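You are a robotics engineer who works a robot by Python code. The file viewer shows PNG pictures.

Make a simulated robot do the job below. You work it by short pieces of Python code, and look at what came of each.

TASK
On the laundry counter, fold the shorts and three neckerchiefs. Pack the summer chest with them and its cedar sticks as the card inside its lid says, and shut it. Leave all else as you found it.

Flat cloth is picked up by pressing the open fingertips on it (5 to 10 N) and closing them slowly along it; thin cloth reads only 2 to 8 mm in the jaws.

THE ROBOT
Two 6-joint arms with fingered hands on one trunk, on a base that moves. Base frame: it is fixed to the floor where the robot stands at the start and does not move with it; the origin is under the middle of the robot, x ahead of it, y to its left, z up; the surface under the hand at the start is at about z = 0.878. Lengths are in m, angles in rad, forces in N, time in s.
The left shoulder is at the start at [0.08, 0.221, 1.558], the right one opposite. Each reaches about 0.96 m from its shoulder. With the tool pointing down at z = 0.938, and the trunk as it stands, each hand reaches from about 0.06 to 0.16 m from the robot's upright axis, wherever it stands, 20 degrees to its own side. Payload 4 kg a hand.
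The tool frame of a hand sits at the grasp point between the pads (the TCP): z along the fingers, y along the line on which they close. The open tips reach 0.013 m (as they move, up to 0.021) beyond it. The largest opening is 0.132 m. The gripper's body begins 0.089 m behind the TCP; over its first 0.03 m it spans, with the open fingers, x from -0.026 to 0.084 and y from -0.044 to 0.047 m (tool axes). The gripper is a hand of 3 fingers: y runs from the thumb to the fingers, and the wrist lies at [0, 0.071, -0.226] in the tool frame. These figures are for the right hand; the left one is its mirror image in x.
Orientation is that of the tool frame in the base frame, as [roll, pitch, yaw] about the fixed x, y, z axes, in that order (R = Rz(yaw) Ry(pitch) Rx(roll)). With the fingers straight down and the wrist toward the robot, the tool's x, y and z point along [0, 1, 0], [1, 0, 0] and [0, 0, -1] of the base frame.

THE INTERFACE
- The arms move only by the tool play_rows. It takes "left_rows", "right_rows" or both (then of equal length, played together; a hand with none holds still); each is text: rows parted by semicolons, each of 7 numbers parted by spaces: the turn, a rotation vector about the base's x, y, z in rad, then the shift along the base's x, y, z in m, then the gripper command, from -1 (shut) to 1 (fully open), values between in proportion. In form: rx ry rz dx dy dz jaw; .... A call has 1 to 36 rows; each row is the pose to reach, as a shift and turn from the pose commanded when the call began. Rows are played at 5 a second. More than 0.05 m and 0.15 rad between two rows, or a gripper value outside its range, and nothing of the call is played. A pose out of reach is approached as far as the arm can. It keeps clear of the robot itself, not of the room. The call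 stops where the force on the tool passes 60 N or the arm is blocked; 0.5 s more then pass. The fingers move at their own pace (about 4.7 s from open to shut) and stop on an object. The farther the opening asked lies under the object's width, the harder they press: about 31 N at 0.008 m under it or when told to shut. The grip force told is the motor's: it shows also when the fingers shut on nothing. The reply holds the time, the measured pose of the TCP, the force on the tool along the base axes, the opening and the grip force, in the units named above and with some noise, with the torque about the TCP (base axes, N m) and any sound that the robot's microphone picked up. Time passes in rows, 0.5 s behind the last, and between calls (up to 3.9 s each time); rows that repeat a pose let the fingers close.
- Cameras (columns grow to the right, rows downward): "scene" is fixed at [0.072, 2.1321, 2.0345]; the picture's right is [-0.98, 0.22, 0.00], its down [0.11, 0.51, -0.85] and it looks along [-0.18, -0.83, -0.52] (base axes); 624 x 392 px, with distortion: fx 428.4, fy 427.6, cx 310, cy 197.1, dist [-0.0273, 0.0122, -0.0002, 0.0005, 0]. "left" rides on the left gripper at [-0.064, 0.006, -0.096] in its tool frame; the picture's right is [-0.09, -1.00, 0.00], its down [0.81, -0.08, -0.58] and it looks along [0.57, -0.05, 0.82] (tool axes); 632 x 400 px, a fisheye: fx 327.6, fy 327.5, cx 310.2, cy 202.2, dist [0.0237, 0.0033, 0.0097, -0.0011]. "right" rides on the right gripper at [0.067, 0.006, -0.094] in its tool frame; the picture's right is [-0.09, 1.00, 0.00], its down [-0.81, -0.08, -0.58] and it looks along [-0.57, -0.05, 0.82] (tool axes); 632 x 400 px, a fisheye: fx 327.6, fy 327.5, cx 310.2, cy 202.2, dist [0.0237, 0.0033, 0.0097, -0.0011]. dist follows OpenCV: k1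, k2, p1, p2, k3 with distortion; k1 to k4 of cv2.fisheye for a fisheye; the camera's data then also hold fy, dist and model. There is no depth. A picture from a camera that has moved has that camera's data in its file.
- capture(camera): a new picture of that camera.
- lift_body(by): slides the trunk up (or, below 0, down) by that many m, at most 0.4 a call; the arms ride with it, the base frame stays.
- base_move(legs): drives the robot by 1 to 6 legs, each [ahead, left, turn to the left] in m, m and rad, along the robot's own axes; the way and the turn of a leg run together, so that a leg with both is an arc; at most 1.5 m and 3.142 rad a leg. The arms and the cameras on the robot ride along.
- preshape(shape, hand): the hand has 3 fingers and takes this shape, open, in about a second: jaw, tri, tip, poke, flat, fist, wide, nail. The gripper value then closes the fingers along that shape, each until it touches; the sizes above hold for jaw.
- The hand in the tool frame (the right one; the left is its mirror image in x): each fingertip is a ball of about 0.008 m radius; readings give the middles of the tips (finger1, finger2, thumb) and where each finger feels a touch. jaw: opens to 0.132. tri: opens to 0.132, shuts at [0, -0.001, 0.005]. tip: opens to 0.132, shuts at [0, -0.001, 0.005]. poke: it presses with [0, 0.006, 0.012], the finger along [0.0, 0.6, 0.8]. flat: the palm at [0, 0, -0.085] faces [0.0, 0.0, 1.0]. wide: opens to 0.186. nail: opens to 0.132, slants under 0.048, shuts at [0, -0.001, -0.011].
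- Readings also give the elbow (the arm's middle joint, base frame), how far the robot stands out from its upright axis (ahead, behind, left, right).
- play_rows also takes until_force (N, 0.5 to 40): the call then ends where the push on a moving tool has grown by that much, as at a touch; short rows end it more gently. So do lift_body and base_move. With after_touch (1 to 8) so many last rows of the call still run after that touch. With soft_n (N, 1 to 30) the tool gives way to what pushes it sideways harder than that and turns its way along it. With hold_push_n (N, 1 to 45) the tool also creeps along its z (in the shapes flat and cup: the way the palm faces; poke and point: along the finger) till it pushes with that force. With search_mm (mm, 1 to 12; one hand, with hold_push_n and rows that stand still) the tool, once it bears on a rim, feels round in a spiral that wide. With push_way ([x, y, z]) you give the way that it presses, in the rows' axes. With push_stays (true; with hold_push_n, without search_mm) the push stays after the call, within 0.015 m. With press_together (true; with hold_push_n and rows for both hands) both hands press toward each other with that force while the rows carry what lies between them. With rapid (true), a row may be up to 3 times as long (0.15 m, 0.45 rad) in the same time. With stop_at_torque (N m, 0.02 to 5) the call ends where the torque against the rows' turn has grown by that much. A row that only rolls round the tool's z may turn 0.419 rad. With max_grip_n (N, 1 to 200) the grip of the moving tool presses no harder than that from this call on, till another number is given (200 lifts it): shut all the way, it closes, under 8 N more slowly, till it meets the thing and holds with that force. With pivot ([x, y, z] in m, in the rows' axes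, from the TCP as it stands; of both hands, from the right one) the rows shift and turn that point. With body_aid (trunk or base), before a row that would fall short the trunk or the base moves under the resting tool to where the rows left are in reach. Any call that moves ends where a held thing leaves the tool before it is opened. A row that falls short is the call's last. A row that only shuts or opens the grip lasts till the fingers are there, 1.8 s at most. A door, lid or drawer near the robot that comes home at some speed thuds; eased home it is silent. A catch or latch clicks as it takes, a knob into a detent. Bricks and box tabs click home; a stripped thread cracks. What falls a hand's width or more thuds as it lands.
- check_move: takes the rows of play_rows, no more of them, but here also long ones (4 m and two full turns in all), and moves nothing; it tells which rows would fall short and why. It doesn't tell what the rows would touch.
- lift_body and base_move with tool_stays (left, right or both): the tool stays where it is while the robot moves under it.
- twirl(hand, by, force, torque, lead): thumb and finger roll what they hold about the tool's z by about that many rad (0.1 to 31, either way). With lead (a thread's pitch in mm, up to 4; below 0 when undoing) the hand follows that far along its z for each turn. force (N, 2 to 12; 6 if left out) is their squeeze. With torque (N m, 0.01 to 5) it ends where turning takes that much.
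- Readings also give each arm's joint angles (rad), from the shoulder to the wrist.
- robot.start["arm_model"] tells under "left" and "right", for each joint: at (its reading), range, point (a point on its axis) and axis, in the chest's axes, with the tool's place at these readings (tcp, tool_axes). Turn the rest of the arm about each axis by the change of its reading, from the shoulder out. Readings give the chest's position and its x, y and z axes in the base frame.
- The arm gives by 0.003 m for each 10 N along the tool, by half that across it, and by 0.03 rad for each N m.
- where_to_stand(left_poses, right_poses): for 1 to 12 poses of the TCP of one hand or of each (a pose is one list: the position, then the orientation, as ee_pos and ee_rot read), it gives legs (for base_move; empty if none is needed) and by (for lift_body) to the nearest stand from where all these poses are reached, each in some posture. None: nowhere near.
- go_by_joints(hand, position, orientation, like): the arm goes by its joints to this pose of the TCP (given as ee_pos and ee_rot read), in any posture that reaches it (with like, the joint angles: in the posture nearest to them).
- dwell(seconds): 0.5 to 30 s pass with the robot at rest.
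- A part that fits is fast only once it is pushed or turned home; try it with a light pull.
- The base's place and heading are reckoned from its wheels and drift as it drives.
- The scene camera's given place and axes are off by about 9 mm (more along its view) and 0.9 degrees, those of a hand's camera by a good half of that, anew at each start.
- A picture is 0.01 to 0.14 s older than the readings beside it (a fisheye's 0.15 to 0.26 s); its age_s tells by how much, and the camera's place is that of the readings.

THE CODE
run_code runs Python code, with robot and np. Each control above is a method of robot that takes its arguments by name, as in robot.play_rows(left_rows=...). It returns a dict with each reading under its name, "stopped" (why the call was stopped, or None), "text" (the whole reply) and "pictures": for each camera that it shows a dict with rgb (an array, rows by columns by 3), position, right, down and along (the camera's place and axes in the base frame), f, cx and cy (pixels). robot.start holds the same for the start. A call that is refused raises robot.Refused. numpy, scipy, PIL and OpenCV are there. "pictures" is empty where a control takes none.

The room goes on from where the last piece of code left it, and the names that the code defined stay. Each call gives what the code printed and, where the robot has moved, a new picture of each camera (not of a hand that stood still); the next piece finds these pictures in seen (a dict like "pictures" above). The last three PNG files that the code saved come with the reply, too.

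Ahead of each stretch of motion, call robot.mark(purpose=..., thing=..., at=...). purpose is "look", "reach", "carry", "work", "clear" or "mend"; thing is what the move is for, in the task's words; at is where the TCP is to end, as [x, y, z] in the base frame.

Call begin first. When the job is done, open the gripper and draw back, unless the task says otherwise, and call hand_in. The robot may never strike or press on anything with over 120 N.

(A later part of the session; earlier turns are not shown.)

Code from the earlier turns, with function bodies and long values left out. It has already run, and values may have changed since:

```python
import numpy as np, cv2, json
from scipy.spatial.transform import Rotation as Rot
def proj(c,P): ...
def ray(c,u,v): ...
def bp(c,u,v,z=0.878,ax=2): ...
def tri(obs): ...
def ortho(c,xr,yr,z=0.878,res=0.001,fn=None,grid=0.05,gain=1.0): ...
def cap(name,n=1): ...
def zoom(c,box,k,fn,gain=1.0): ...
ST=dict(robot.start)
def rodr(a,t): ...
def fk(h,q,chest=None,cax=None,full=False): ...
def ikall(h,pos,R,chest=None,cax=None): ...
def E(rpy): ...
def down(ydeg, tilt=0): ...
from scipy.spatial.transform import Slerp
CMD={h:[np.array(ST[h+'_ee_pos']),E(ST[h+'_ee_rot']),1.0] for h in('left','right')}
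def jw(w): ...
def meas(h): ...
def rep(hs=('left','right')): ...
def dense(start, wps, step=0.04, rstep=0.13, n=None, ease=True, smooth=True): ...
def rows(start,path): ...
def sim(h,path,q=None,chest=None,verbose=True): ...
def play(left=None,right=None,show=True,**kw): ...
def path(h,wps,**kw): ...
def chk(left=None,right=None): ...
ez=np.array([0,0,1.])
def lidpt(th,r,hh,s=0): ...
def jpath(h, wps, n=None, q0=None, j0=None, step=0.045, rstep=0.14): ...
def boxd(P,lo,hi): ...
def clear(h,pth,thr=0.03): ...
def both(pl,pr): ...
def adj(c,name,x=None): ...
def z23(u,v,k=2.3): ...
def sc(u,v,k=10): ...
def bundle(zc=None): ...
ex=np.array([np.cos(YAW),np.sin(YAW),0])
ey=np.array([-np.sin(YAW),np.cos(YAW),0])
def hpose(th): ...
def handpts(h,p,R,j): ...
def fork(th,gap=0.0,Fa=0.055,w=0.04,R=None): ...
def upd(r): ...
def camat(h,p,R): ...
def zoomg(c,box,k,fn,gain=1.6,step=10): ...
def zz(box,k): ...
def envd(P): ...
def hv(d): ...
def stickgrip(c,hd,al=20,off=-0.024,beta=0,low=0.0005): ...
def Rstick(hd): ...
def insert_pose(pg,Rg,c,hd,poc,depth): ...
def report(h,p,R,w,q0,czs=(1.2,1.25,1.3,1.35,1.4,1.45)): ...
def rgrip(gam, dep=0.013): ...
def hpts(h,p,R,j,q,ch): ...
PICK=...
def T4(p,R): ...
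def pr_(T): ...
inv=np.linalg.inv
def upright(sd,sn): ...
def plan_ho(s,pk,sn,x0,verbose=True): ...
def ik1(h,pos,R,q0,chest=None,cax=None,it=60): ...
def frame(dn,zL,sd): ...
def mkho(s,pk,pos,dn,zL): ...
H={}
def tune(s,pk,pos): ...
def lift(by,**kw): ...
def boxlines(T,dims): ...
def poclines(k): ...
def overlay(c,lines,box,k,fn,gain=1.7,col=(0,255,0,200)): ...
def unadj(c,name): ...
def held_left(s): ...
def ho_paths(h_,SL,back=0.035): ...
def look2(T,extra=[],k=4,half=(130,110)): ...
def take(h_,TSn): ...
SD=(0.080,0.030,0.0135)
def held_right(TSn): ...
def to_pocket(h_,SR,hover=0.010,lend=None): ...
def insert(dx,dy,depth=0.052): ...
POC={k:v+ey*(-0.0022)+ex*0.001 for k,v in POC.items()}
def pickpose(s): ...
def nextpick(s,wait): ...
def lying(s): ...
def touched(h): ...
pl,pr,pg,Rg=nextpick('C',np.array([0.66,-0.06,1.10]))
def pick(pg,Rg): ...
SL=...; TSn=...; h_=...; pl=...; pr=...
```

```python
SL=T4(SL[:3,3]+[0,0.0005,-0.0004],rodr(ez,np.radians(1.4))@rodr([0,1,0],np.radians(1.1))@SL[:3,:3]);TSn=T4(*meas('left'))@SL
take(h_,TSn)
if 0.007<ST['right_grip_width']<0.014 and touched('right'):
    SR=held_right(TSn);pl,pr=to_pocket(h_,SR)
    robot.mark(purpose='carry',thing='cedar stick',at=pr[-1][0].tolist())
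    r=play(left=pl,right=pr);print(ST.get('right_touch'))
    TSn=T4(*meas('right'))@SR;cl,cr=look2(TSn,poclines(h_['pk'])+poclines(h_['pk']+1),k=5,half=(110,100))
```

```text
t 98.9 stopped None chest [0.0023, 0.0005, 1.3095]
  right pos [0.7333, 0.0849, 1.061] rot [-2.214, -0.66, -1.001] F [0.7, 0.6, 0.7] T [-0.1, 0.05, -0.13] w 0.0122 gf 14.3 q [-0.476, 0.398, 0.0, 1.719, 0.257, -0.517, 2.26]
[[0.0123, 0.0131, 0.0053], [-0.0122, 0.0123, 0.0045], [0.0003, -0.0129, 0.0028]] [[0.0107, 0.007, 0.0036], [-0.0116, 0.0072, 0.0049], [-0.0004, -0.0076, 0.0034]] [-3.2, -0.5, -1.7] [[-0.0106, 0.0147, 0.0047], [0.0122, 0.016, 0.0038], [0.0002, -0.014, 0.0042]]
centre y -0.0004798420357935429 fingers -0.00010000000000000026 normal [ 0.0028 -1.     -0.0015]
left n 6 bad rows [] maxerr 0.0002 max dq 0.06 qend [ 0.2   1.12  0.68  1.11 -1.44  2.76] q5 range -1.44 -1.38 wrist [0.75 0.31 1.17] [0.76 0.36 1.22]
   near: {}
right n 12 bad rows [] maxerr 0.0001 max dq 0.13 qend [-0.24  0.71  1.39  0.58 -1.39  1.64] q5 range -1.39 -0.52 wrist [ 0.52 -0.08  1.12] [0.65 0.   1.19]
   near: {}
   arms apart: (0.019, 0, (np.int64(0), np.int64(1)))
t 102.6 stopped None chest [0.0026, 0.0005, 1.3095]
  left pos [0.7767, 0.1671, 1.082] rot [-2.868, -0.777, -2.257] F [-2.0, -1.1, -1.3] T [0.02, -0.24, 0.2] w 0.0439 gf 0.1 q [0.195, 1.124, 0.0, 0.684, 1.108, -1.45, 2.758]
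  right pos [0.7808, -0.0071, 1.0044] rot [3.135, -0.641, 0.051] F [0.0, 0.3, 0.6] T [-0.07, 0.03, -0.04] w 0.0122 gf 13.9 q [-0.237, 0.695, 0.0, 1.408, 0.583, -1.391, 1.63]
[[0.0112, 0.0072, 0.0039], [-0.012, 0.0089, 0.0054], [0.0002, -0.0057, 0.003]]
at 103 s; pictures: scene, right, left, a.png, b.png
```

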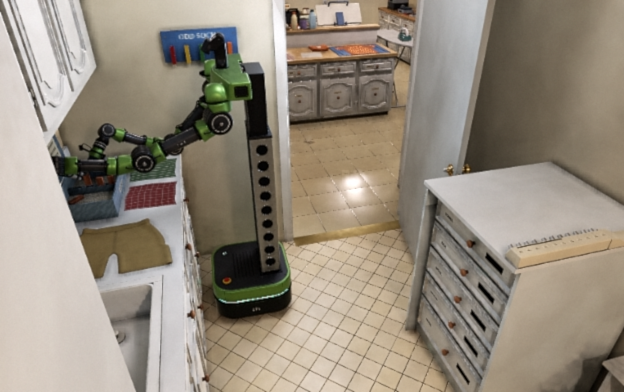

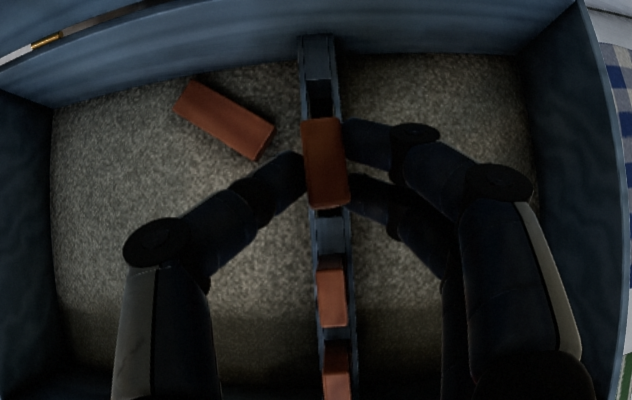

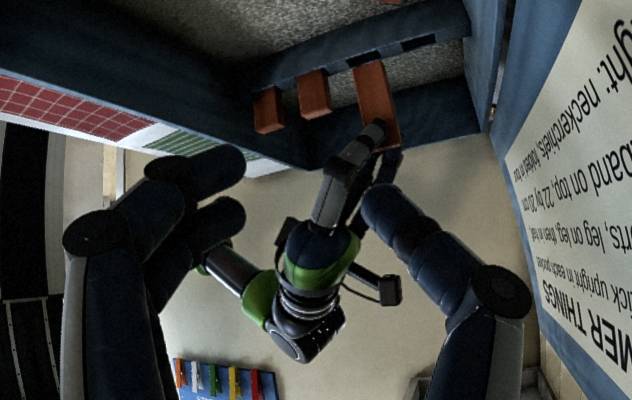

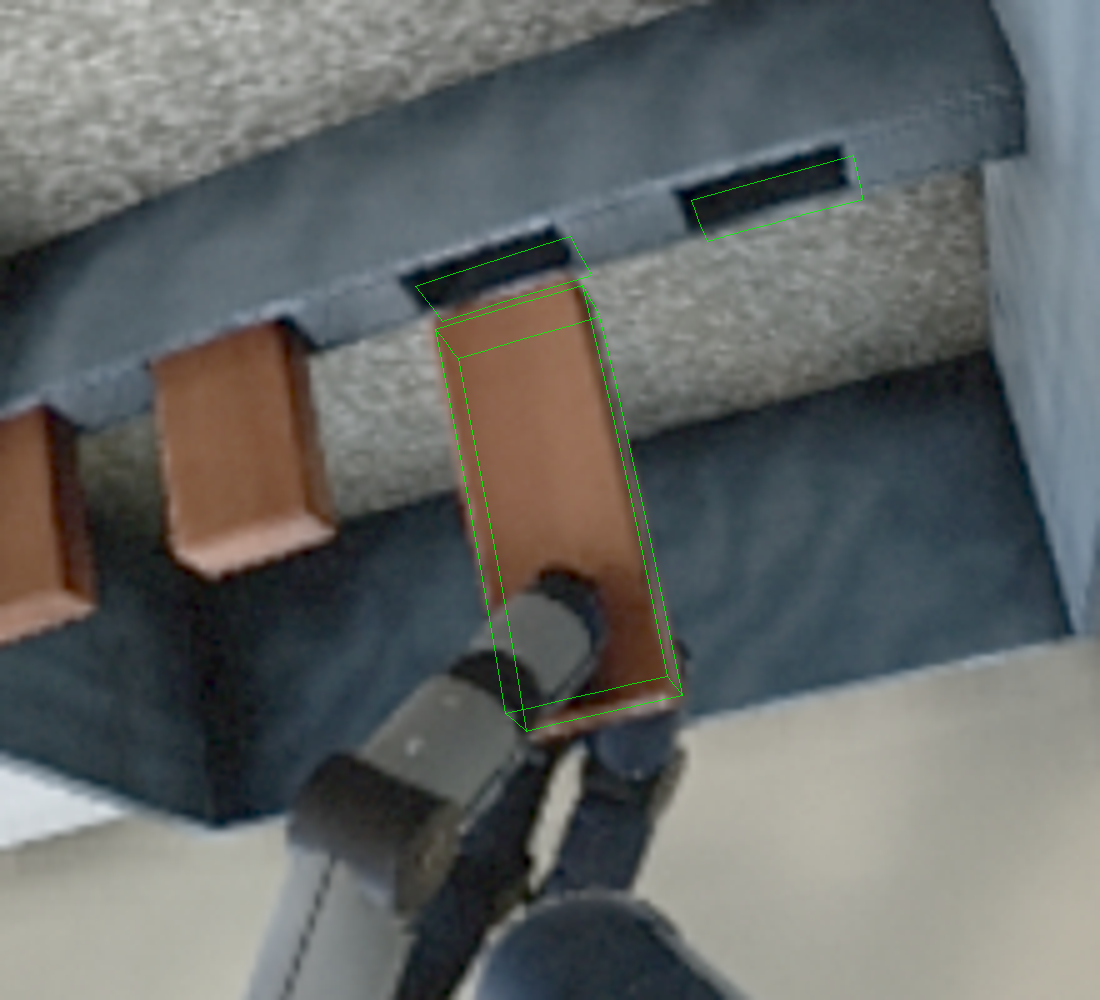

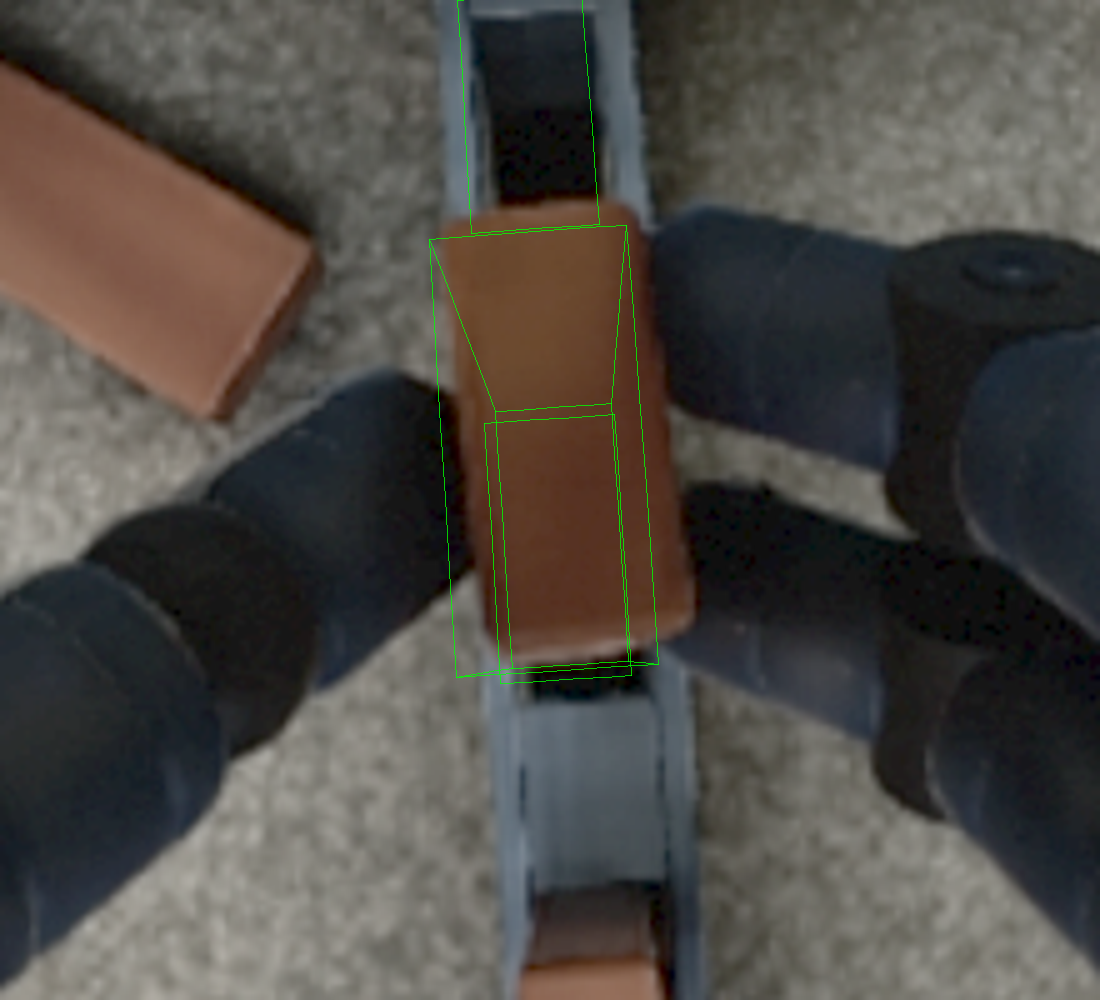

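```python
def insert(dx,dy,dyaw=0,depth=0.052):
    p,R,j=CMD['right'];p1=p+ex*dx+ey*dy;R=rodr(ez,np.radians(dyaw))@R
    pr=[(p1-ez*0.002,R,j)]+[(p1-ez*d,R,j) for d in np.arange(0.005,depth,0.004)]
    robot.mark(purpose='carry',thing='cedar stick',at=pr[-1][0].tolist())
    r=play(right=pr,until_force=4);print('went down',p[2]-ST['right_ee_pos'][2],ST.get('right_touch'))
    T=T4(*meas('right'))@SR;print('stick bottom z',T[2,3]-0.04);return T
TSn=insert(-0.0018,0.0001,-1.6)
if TSn[2,3]-0.04<0.893:
    h_=H['A'];print(pr_(h_['T']@h_['TR']))
    pl,pr,pg,Rg=nextpick('A',np.array([0.72,-0.15,1.10]))
```

```text
t 105.6 stopped None chest [0.0021, 0.0005, 1.3096]
  right pos [0.7787, -0.0069, 0.957] rot [3.133, -0.642, 0.024] F [0.2, 0.9, 3.6] T [-0.11, 0.05, -0.06] w 0.012 gf 14.3 q [-0.246, 0.639, 0.0, 1.361, 0.571, -1.286, 1.6]
went down 0.0474009033779107 [[0.0111, 0.0069, 0.0031], [-0.0124, 0.0078, 0.004], [-0.0004, -0.0066, 0.0037]]
stick bottom z 0.886624965081722
(array([ 0.7727, -0.0535,  1.0647]), array([[ 0.9397,  0.2975,  0.1689],
       [ 0.1289, -0.7653,  0.6307],
       [ 0.3169, -0.5708, -0.7574]]))
left n 13 bad rows [] maxerr 0.0001 max dq 0.12 qend [-0.2   1.1   0.57  0.23 -1.01  2.68] q5 range -1.44 -1.01 wrist [0.76 0.08 1.17] [0.78 0.36 1.25]
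   near: {'chest': (0.015, 'kt', 12), 'lid': (0.018, 'kt', 11)}
right n 10 bad rows [] maxerr 0.0001 max dq 0.17 qend [ 0.2   0.89  1.17  1.5  -1.9   1.69] q5 range -1.9 -1.28 wrist [ 0.63 -0.35  1.14] [ 0.7  -0.08  1.24]
   near: {'div': (0.015, 'f2', 0)}
   arms apart: (0.123, 3, (np.int64(0), np.int64(8)))
at 106 s; pictures: scene, right
```

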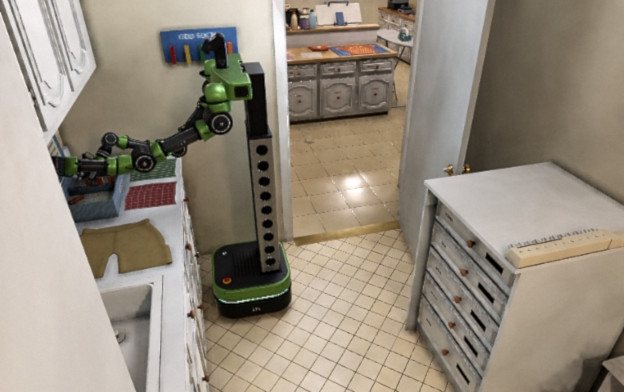

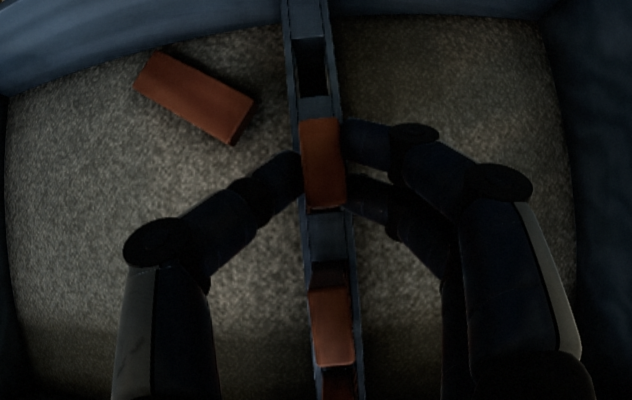

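```python
pl,pr,pg,Rg=nextpick('A',np.array([0.745,-0.115,1.09]))
robot.mark(purpose='reach',thing='cedar stick',at=pg.tolist())
r=play(left=pl,right=pr)
cl,cr=look2(lying('A'),k=4)
```

```text
left n 13 bad rows [] maxerr 0.0001 max dq 0.12 qend [-0.2   1.1   0.57  0.23 -1.01  2.68] q5 range -1.44 -1.01 wrist [0.76 0.08 1.17] [0.78 0.36 1.25]
   near: {'chest': (0.015, 'kt', 12), 'lid': (0.018, 'kt', 11)}
right n 10 bad rows [] maxerr 0.0001 max dq 0.16 qend [ 0.14  0.94  1.04  1.45 -1.84  1.61] q5 range -1.84 -1.28 wrist [ 0.63 -0.31  1.14] [ 0.73 -0.08  1.23]
   near: {'div': (0.015, 'f2', 0)}
   arms apart: (0.12, 4, (np.int64(0), np.int64(8)))
t 110.3 stopped None chest [0.0029, -0.0004, 1.3094]
  left pos [0.8291, 0.0541, 0.9463] rot [3.135, 0.068, -2.161] F [0.0, 0.2, -1.8] T [0.0, -0.09, -0.03] w 0.0382 gf 0.1 q [-0.204, 1.096, 0.0, 0.592, 0.225, -1.025, 2.679]
  right pos [0.746, -0.1155, 1.0894] rot [-2.495, -0.334, 0.136] F [0.3, 0.6, -0.1] T [-0.07, -0.03, -0.01] w 0.0329 gf 0.0 q [0.14, 0.93, 0.0, 1.061, 1.452, -1.838, 1.609]
at 110 s; pictures: scene, right, left, a.png, b.png
```

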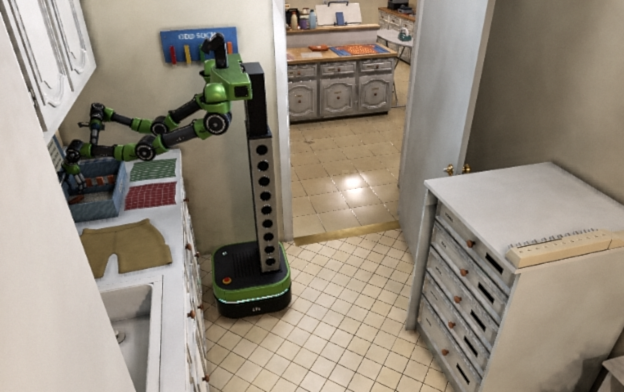

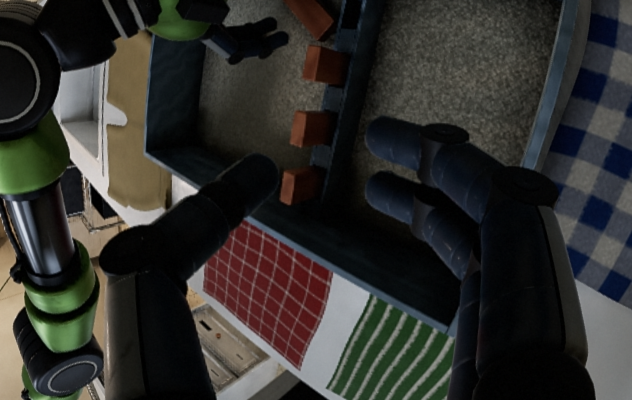

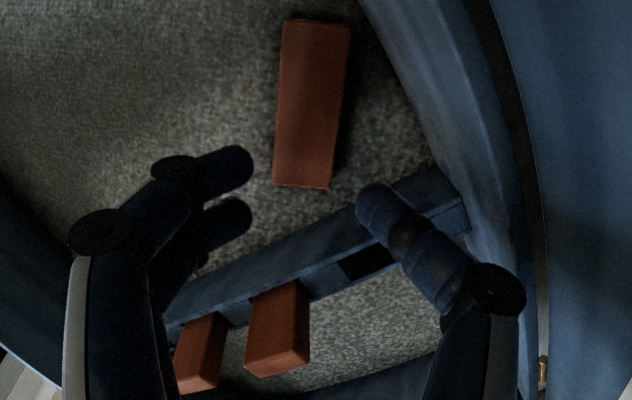

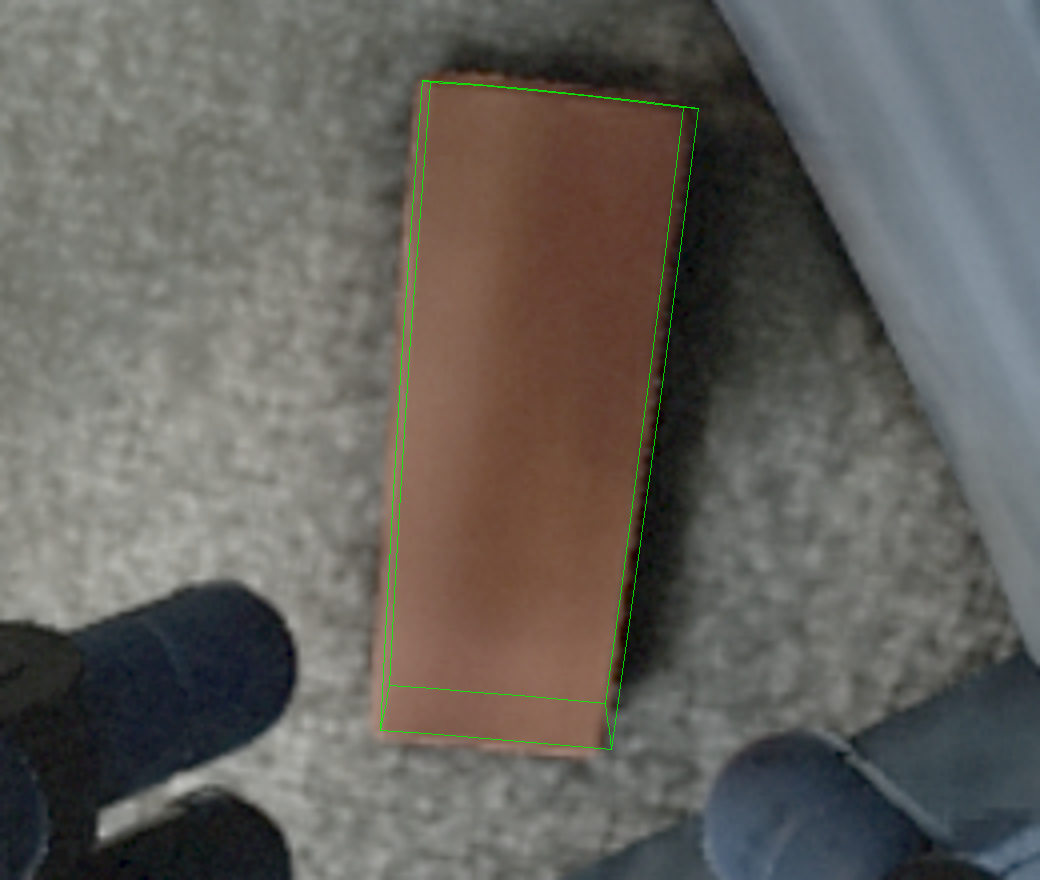

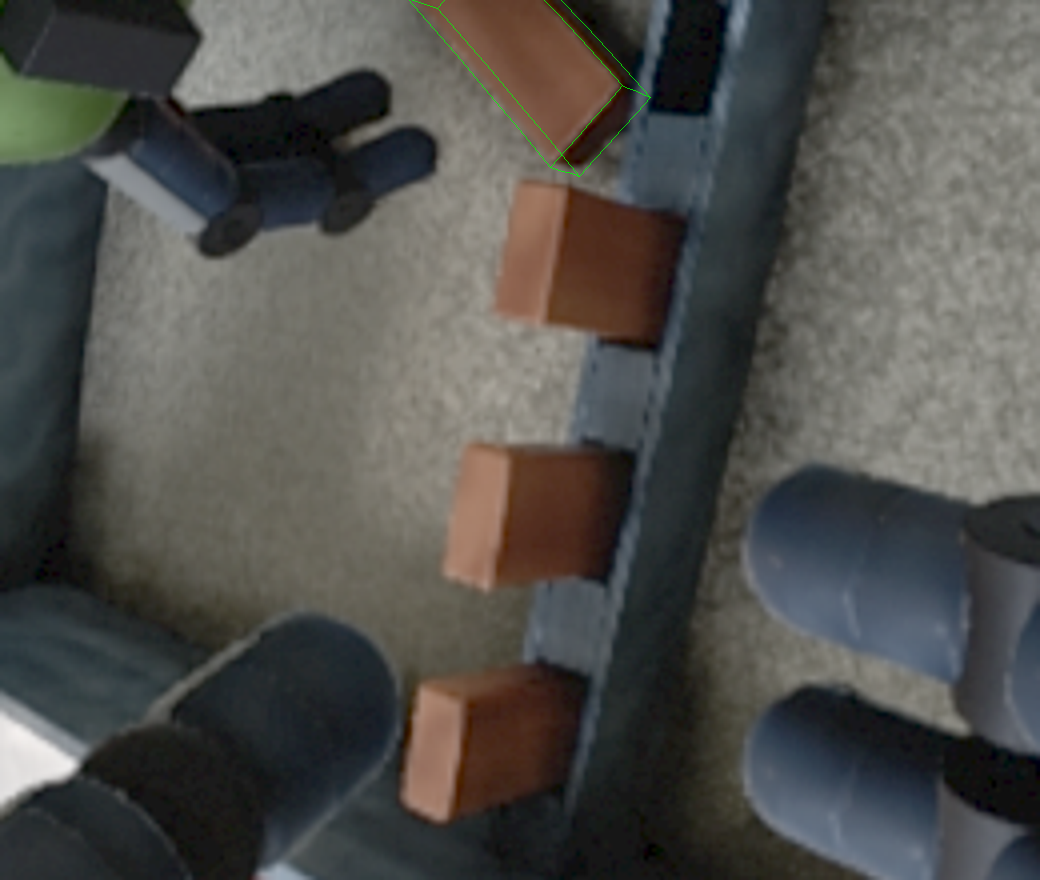

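```python
_envd2=envd
def envd(P):
    o=_envd2(P);C=np.stack([(P-POC[4])@ex,(P-POC[4])@ey,P[:,2]],1)
    o['sticks']=boxd(C,[-0.185,-0.007,0.8],[STICKX,0.007,0.968]);return o
STICKX=-0.04
def stickclear(pth,S):
    C=np.array([[a,b,c] for a in(-1,1) for b in(-1,1) for c in(-1,1)])*np.array(SD)/2;best={}
    for i,(p,R,j) in enumerate(pth):
        T=T4(p,R)@S
        for k,d in envd(C@T[:3,:3].T+T[:3,3]).items():
            if k not in best or d.min()<best[k][0]: best[k]=(round(float(d.min()),3),i)
    print('   stick near',{k:v for k,v in best.items() if v[0]<0.03})
if pick(pg,Rg):
    h_=H['A'];SL=held_left('A')
    pL_,RL_=pr_(h_['T']@inv(SL));p,R,j=CMD['left']
    pl=jpath('left',[(p+[-0.012,0.01,0.05],R,j),(np.array([0.775,0.06,1.02]),down(125,5),j),(pL_,RL_,j)],step=0.04)
    pR_,RRr=pr_(h_['T']@h_['TR']);dn=h_['T'][:3,0]*h_['sd']
    pr=jpath('right',[(pR_-0.035*(RRr[:,2]+dn)/np.linalg.norm(RRr[:,2]+dn),RRr,jw(0.032))],step=0.02)
    pr=[tuple(CMD['right'])]*max(0,len(pl)-len(pr)+1)+pr
    clear('left',pl);stickclear(pl,SL);clear('right',pr);both(pl,pr)
```

```text
t 112.7 stopped None chest [0.0029, -0.0004, 1.3094]
  left pos [0.8296, 0.0545, 0.9014] rot [3.135, 0.068, -2.161] F [0.0, 0.2, -1.3] T [0.0, -0.08, -0.03] w 0.0382 gf 0.0 q [-0.202, 1.136, 0.0, 0.375, 0.257, -0.855, 2.627]
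t 113.8 stopped None chest [0.0029, -0.0004, 1.3094]
  left pos [0.8294, 0.0546, 0.901] rot [3.135, 0.068, -2.161] F [-0.3, 0.5, -1.6] T [-0.05, -0.11, -0.03] w 0.0288 gf 12.2 q [-0.202, 1.136, 0.0, 0.375, 0.257, -0.855, 2.627]
[[-0.011, 0.0216, 0.0055], [0.0123, 0.0222, 0.0058], [0.0002, -0.0195, 0.0027]] [[-0.0114, 0.0163, 0.0053], [0.0118, 0.0169, 0.0048], [0.0, -0.0143, 0.0026]]
lay [-0.0216  0.0009  0.0097] [-0.9977  0.0033  0.068 ] fingers say y 0.0012000000000000014 yaw 1.4751018008569663
left n 19 bad rows [] maxerr 0.0000 max dq 0.22 qend [-0.05  0.84  0.95  1.39 -1.84  0.76] q5 range -1.84 -0.95 wrist [0.73 0.09 1.13] [0.76 0.19 1.25]
   near: {'counter': (0.028, 'f1', 0), 'chest': (0.014, 'kt', 0), 'lid': (0.023, 'kt', 0), 'div': (0.027, 'dt', 0), 'sticks': (0.024, 'f1', 15)}
   stick near {'counter': (0.026, 0), 'chest': (0.012, 0), 'div': (0.029, 0), 'sticks': (0.021, 15)}
right n 20 bad rows [] maxerr 0.0002 max dq 0.08 qend [ 0.07  1.06  0.82  1.4  -1.76  1.52] q5 range -1.84 -1.76 wrist [ 0.73 -0.31  1.22] [ 0.76 -0.27  1.22]
   near: {}
   arms apart: (0.061, 19, (np.int64(1), np.int64(1)))
at 114 s; pictures: scene, left
```

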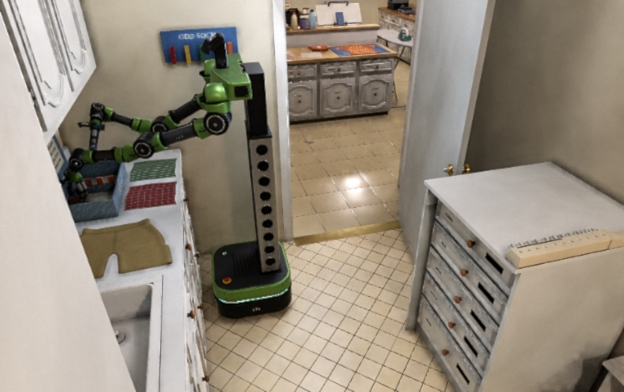

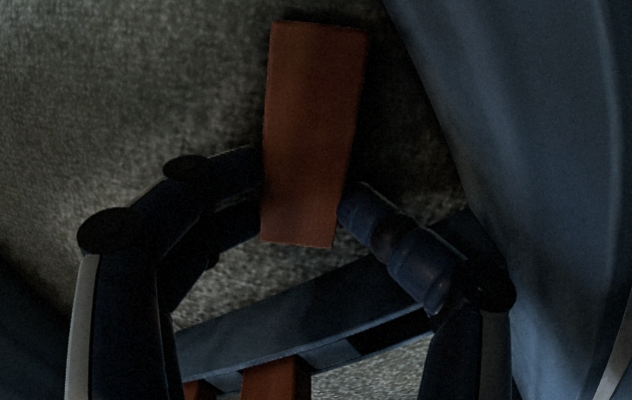

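```python
robot.mark(purpose='carry',thing='cedar stick',at=pl[-1][0].tolist())
r=play(left=pl,right=pr);print(ST.get('left_touch'))
TSn=T4(*meas('left'))@SL;cl,cr=look2(TSn,half=(130,130))
```

```text
t 118.4 stopped None chest [0.0028, -0.0002, 1.3094]
  left pos [0.7446, -0.0263, 1.0281] rot [-2.686, 0.952, 2.527] F [-2.7, -0.9, -2.1] T [-0.14, -0.27, 0.38] w 0.0288 gf 12.0 q [-0.052, 0.827, 0.0, 0.984, 1.386, -1.833, 0.766]
  right pos [0.7792, -0.0724, 1.0922] rot [-2.492, -0.324, 0.136] F [0.2, 0.3, -0.5] T [-0.01, -0.05, 0.02] w 0.0329 gf 0.0 q [0.072, 1.049, 0.0, 0.831, 1.407, -1.761, 1.517]
[[-0.0108, 0.0152, 0.0044], [0.0113, 0.0167, 0.004], [-0.0001, -0.0138, 0.0024]]
at 118 s; pictures: scene, right, left, a.png, b.png
```

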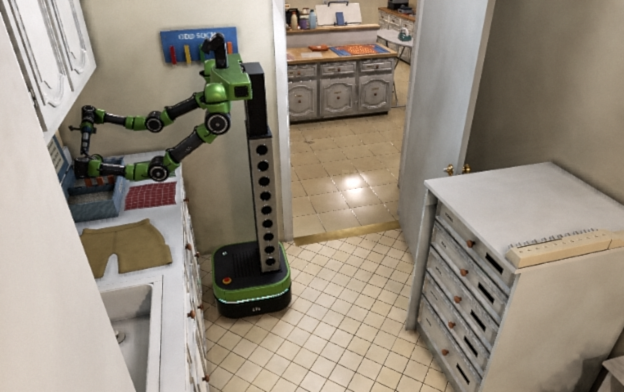

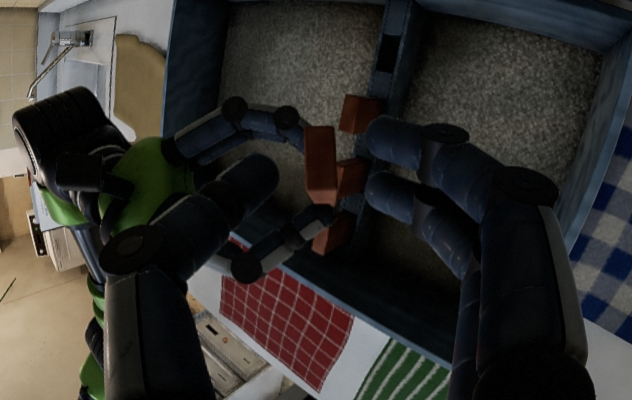

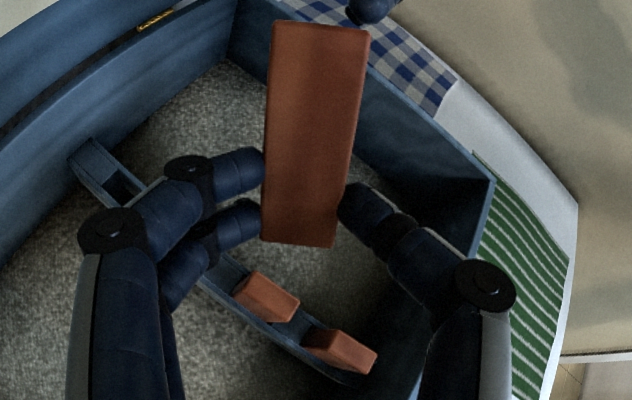

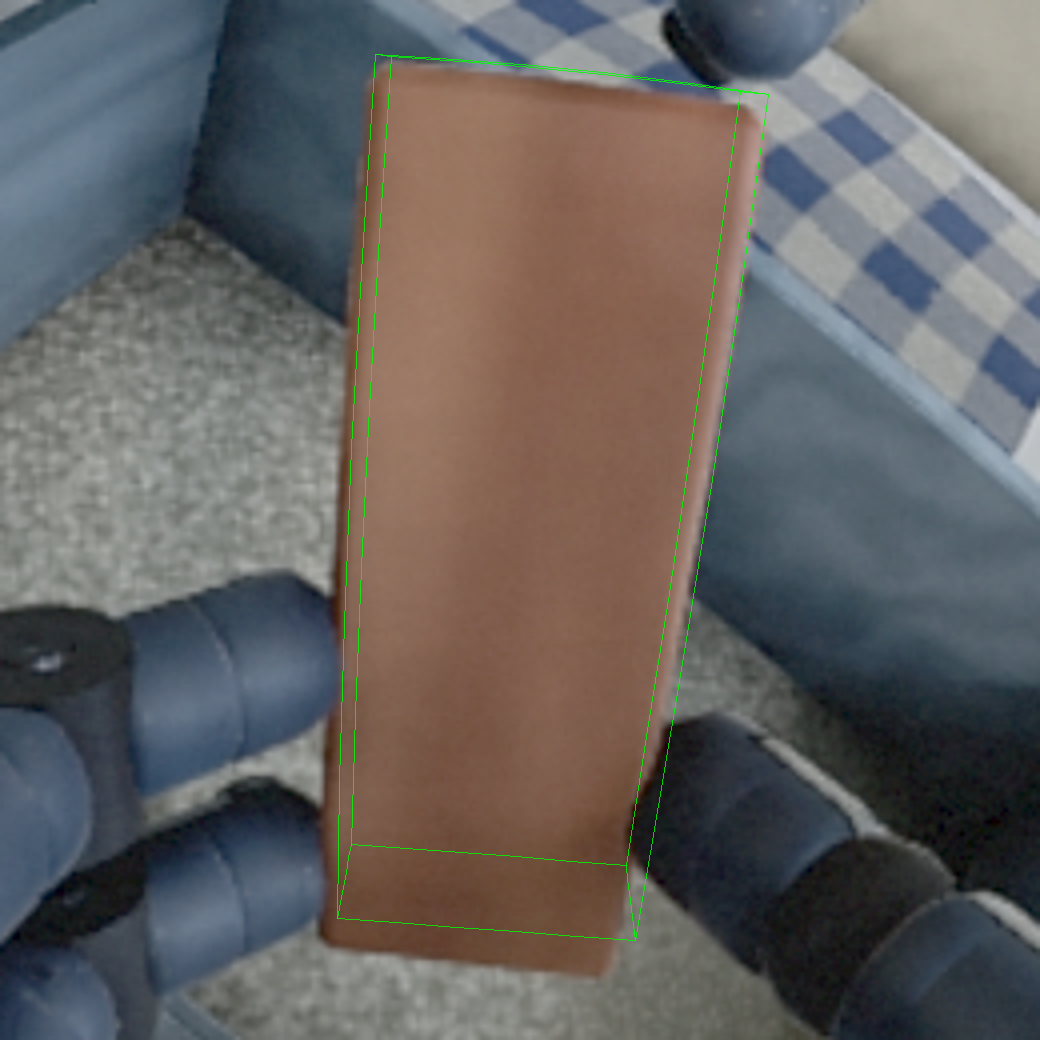

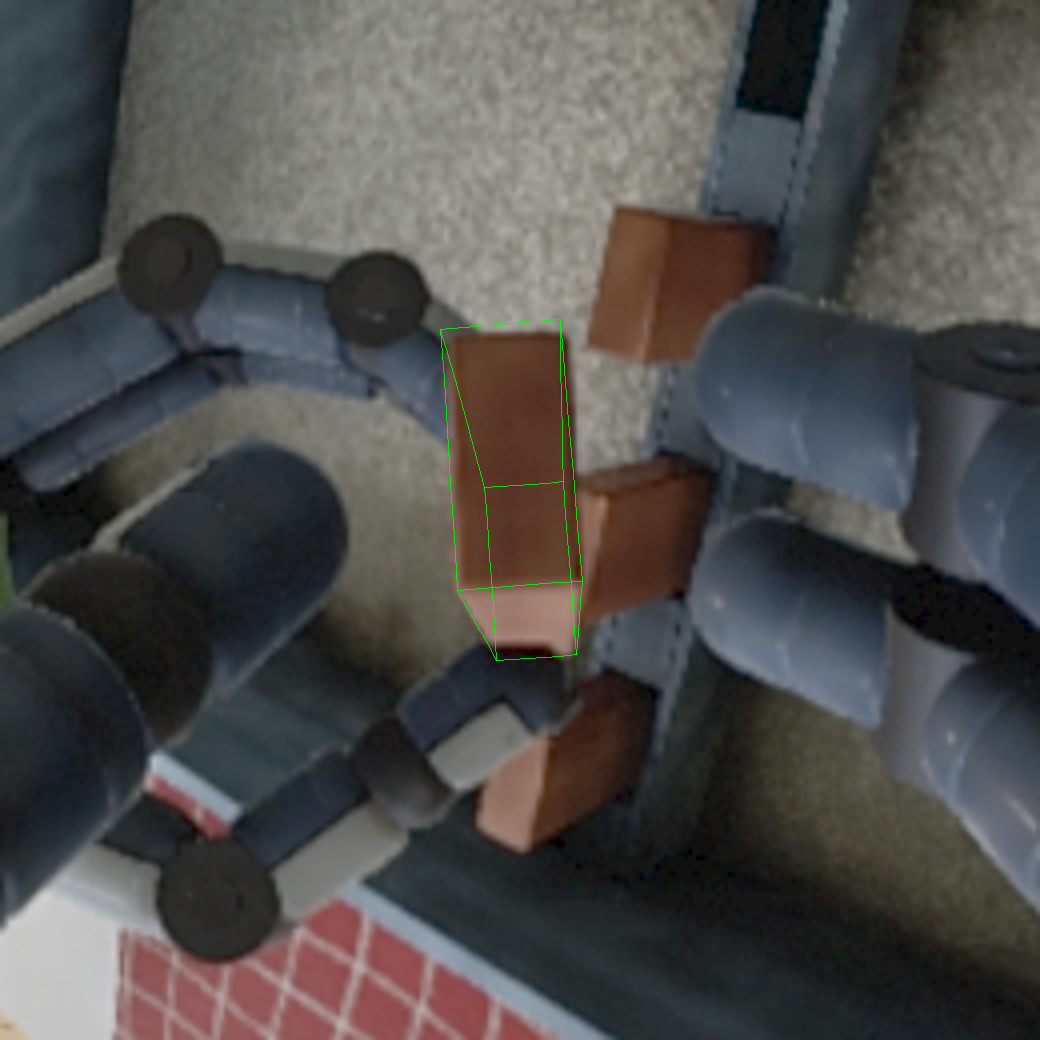

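```python
SL=T4(SL[:3,3]+[0.0015,0.0,0.0003],rodr(ez,np.radians(0.9))@rodr([0,1,0],np.radians(0.8))@SL[:3,:3]);TSn=T4(*meas('left'))@SL
take(h_,TSn)
SR=held_right(TSn)
TU=T4(POC[4]+ez*0.05,upright(h_['sd'],1));pe,Re=pr_(TU@inv(SR))
p,R,j=CMD['left'];pl=[(p,R,jw(0.038)),(p,R,jw(0.044))]
pl+=dense(pl[-1],[(p-0.04*R[:,2],R,jw(0.044)),(p-0.12*R[:,2]+[0,0.02,-0.01],R,jw(0.044))],step=0.035)
p,R,j=CMD['right'];mid=Slerp([0,1],Rot.from_matrix([R,Re]))(0.9).as_matrix()
pr=[(p,R,j)]*4+path('right',[(pe+[-0.002,-0.004,0.05],mid,j),(pe,Re,j)],step=0.025,rstep=0.12)
clear('left',pl);clear('right',pr);stickclear(pr,SR);both(pl,pr)
```

```text
t 121.1 stopped None chest [0.0028, -0.0001, 1.3094]
  right pos [0.7714, -0.0541, 1.0624] rot [-2.479, -0.345, 0.122] F [0.6, 0.1, 0.2] T [-0.09, -0.02, 0.03] w 0.011 gf 13.5 q [0.047, 0.965, 0.0, 0.899, 1.408, -1.719, 1.489]
[[0.0112, 0.0123, 0.0045], [-0.0124, 0.0125, 0.0048], [-0.0001, -0.0143, 0.003]] [[0.0114, 0.0052, 0.0049], [-0.0111, 0.0051, 0.0046], [-0.0004, -0.0075, 0.003]] [-3.1, -0.9, -1.3] [[-0.0109, 0.0149, 0.0045], [0.0119, 0.0145, 0.0039], [-0.0003, -0.0138, 0.0038]]
centre y -0.0008466999143261766 fingers -0.0009499999999999995 normal [ 0.0042 -1.     -0.0057]
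left n 7 bad rows [6] maxerr 0.0103 max dq 0.10 qend [ 0.13  0.77  1.25  1.53 -2.01  0.97] q5 range -2.01 -1.84 wrist [0.69 0.19 1.13] [0.73 0.3  1.18]
   near: {}
right n 14 bad rows [] maxerr 0.0001 max dq 0.12 qend [-0.23  0.8   1.18  0.61 -1.21  1.49] q5 range -1.72 -1.21 wrist [ 0.69 -0.25  1.17] [ 0.75 -0.08  1.23]
   near: {}
   stick near {'div': (0.012, 13), 'sticks': (0.023, 11)}
   arms apart: (0.029, 0, (np.int64(2), np.int64(1)))
at 121 s; pictures: scene, right
```

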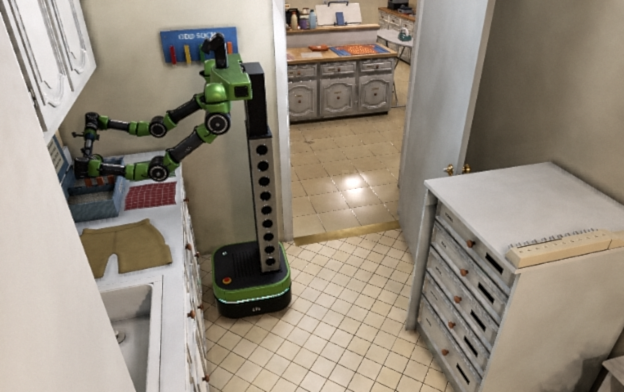

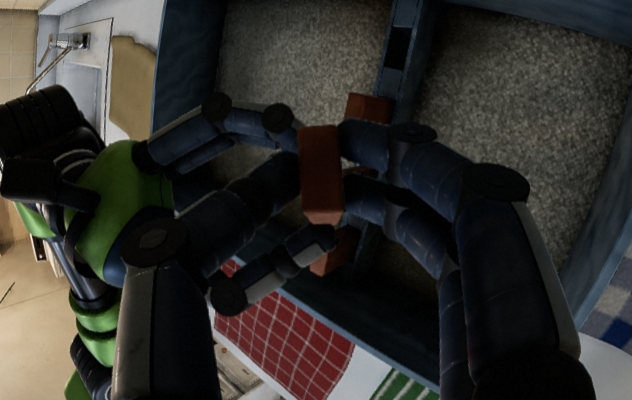

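```python
p,R,j=CMD['left'];pl=[(p,R,jw(0.038)),(p,R,jw(0.044))]
Rl=rodr(ez,np.radians(28))@R;pe_l=np.array([0.73,0.10,1.04])
pl+=dense(pl[-1],[(p-0.04*R[:,2],R,jw(0.05)),(pe_l,Rl,jw(0.075))],step=0.035)
print(proj(camat('left',pe_l,Rl),[POC[4],POC[4]+ez*0.08]))
clear('left',pl);both(pl,pr)
if sim('left',pl,verbose=False)[1].max()<0.002:
    robot.mark(purpose='carry',thing='cedar stick',at=pr[-1][0].tolist())
    r=play(left=pl,right=pr);print(ST.get('right_touch'))
    TSn=T4(*meas('right'))@SR;cl,cr=look2(TSn,poclines(4),k=5,half=(110,100))
```

```text
[[310.1002 104.5929]
 [348.0653  42.3494]]
left n 8 bad rows [] maxerr 0.0001 max dq 0.15 qend [ 0.11  0.52  1.56  1.32 -1.6   1.11] q5 range -1.87 -1.6 wrist [0.61 0.19 1.13] [0.73 0.28 1.15]
   near: {}
   arms apart: (0.029, 0, (np.int64(2), np.int64(1)))
t 126.1 stopped None chest [0.0023, 0.0003, 1.3095]
  left pos [0.7299, 0.0987, 1.0399] rot [-2.688, 0.949, 3.015] F [-2.7, -1.2, -2.1] T [-0.08, -0.47, 0.35] w 0.0736 gf 0.1 q [0.106, 0.517, 0.0, 1.58, 1.307, -1.595, 1.115]
  right pos [0.8375, -0.0045, 1.0028] rot [3.127, -0.74, 0.055] F [0.1, 0.4, 0.6] T [-0.08, 0.02, -0.05] w 0.0115 gf 13.6 q [-0.227, 0.789, 0.0, 1.183, 0.606, -1.211, 1.484]
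[[0.0119, 0.006, 0.0046], [-0.0116, 0.0053, 0.0053], [0.0001, -0.007, 0.0041]]
at 126 s; pictures: scene, right, left, a.png, b.png
```

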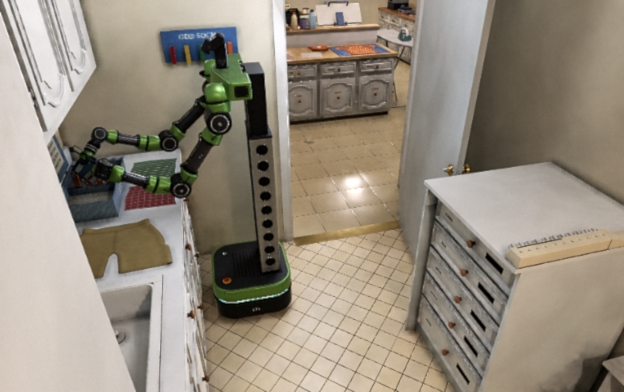

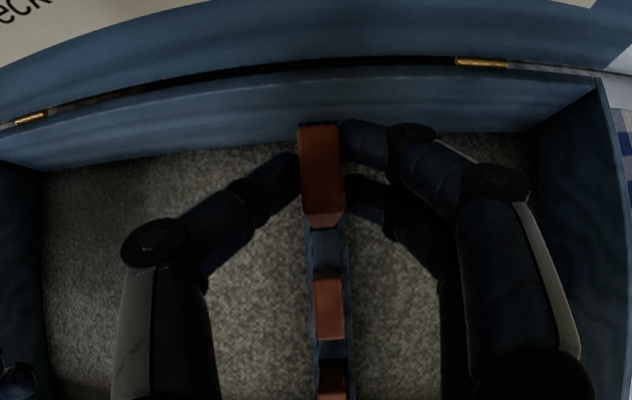

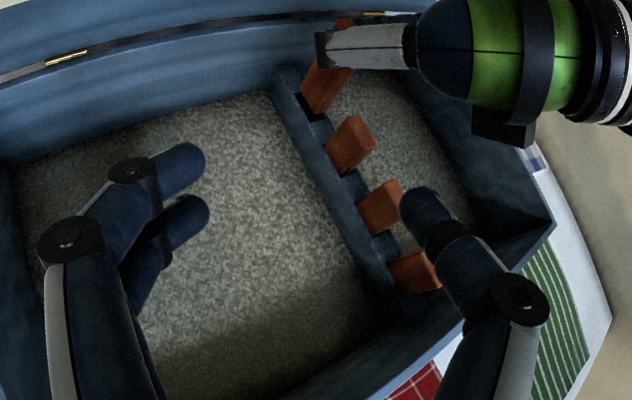

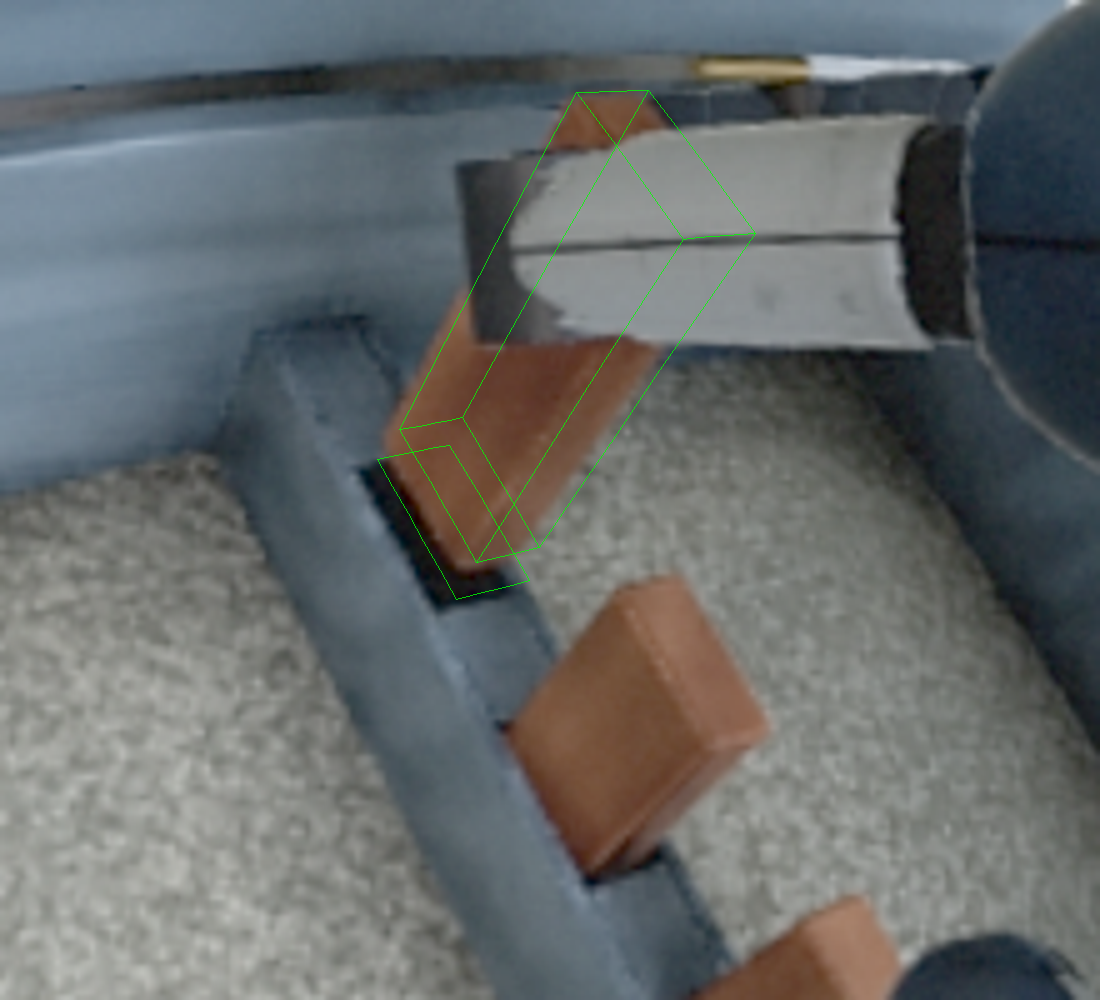

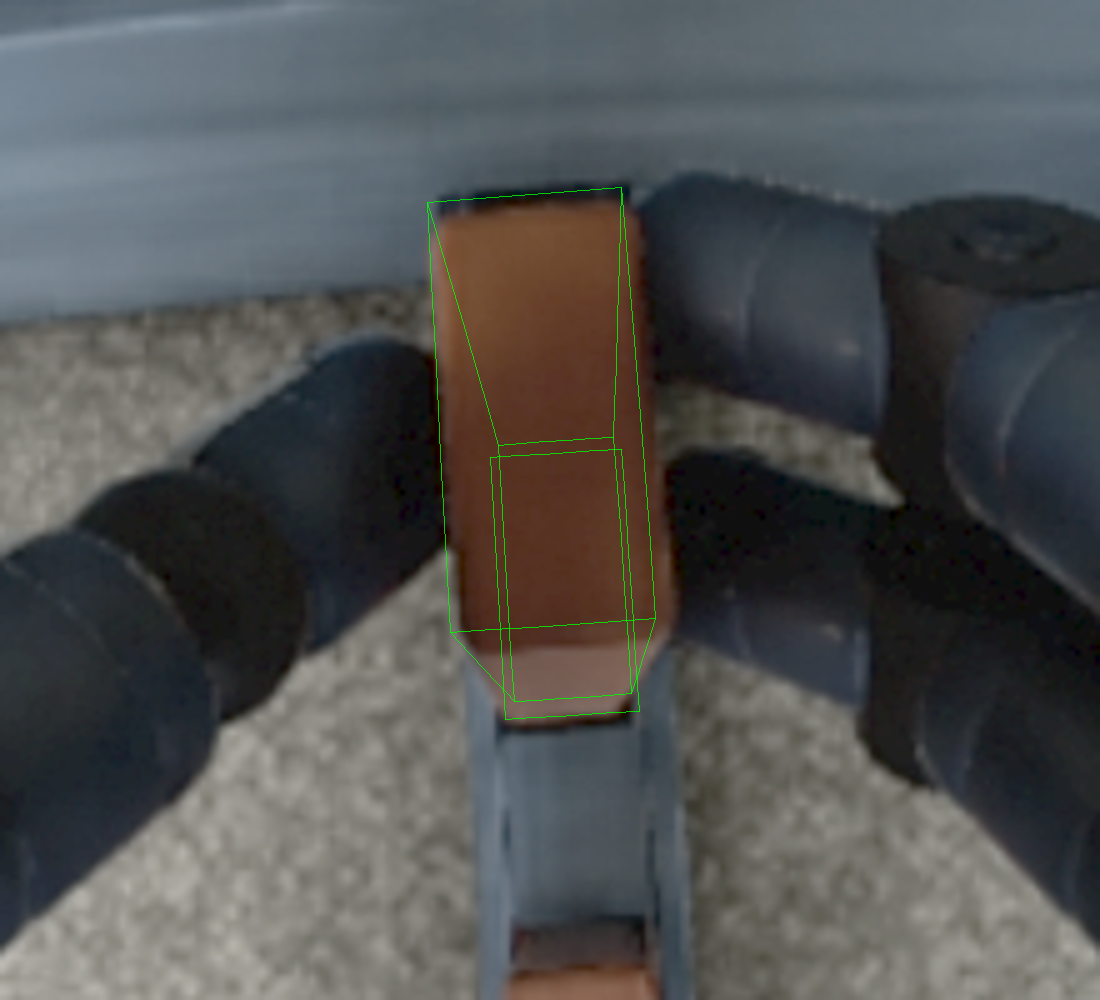

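```python
TSn=insert(0.0006,-0.0002)
```

```text
t 129.2 stopped None chest [0.002, 0.0003, 1.3096]
  right pos [0.8384, -0.0053, 0.9552] rot [3.127, -0.742, 0.055] F [0.5, 0.4, 2.6] T [-0.08, 0.1, -0.02] w 0.0115 gf 14.2 q [-0.225, 0.754, 0.0, 1.105, 0.635, -1.119, 1.408]
went down 0.048792358359277976 [[0.0126, 0.0058, 0.0047], [-0.0117, 0.0057, 0.0044], [0.0004, -0.0074, 0.0027]]
stick bottom z 0.885214955991424
at 129 s; pictures: scene, right
```

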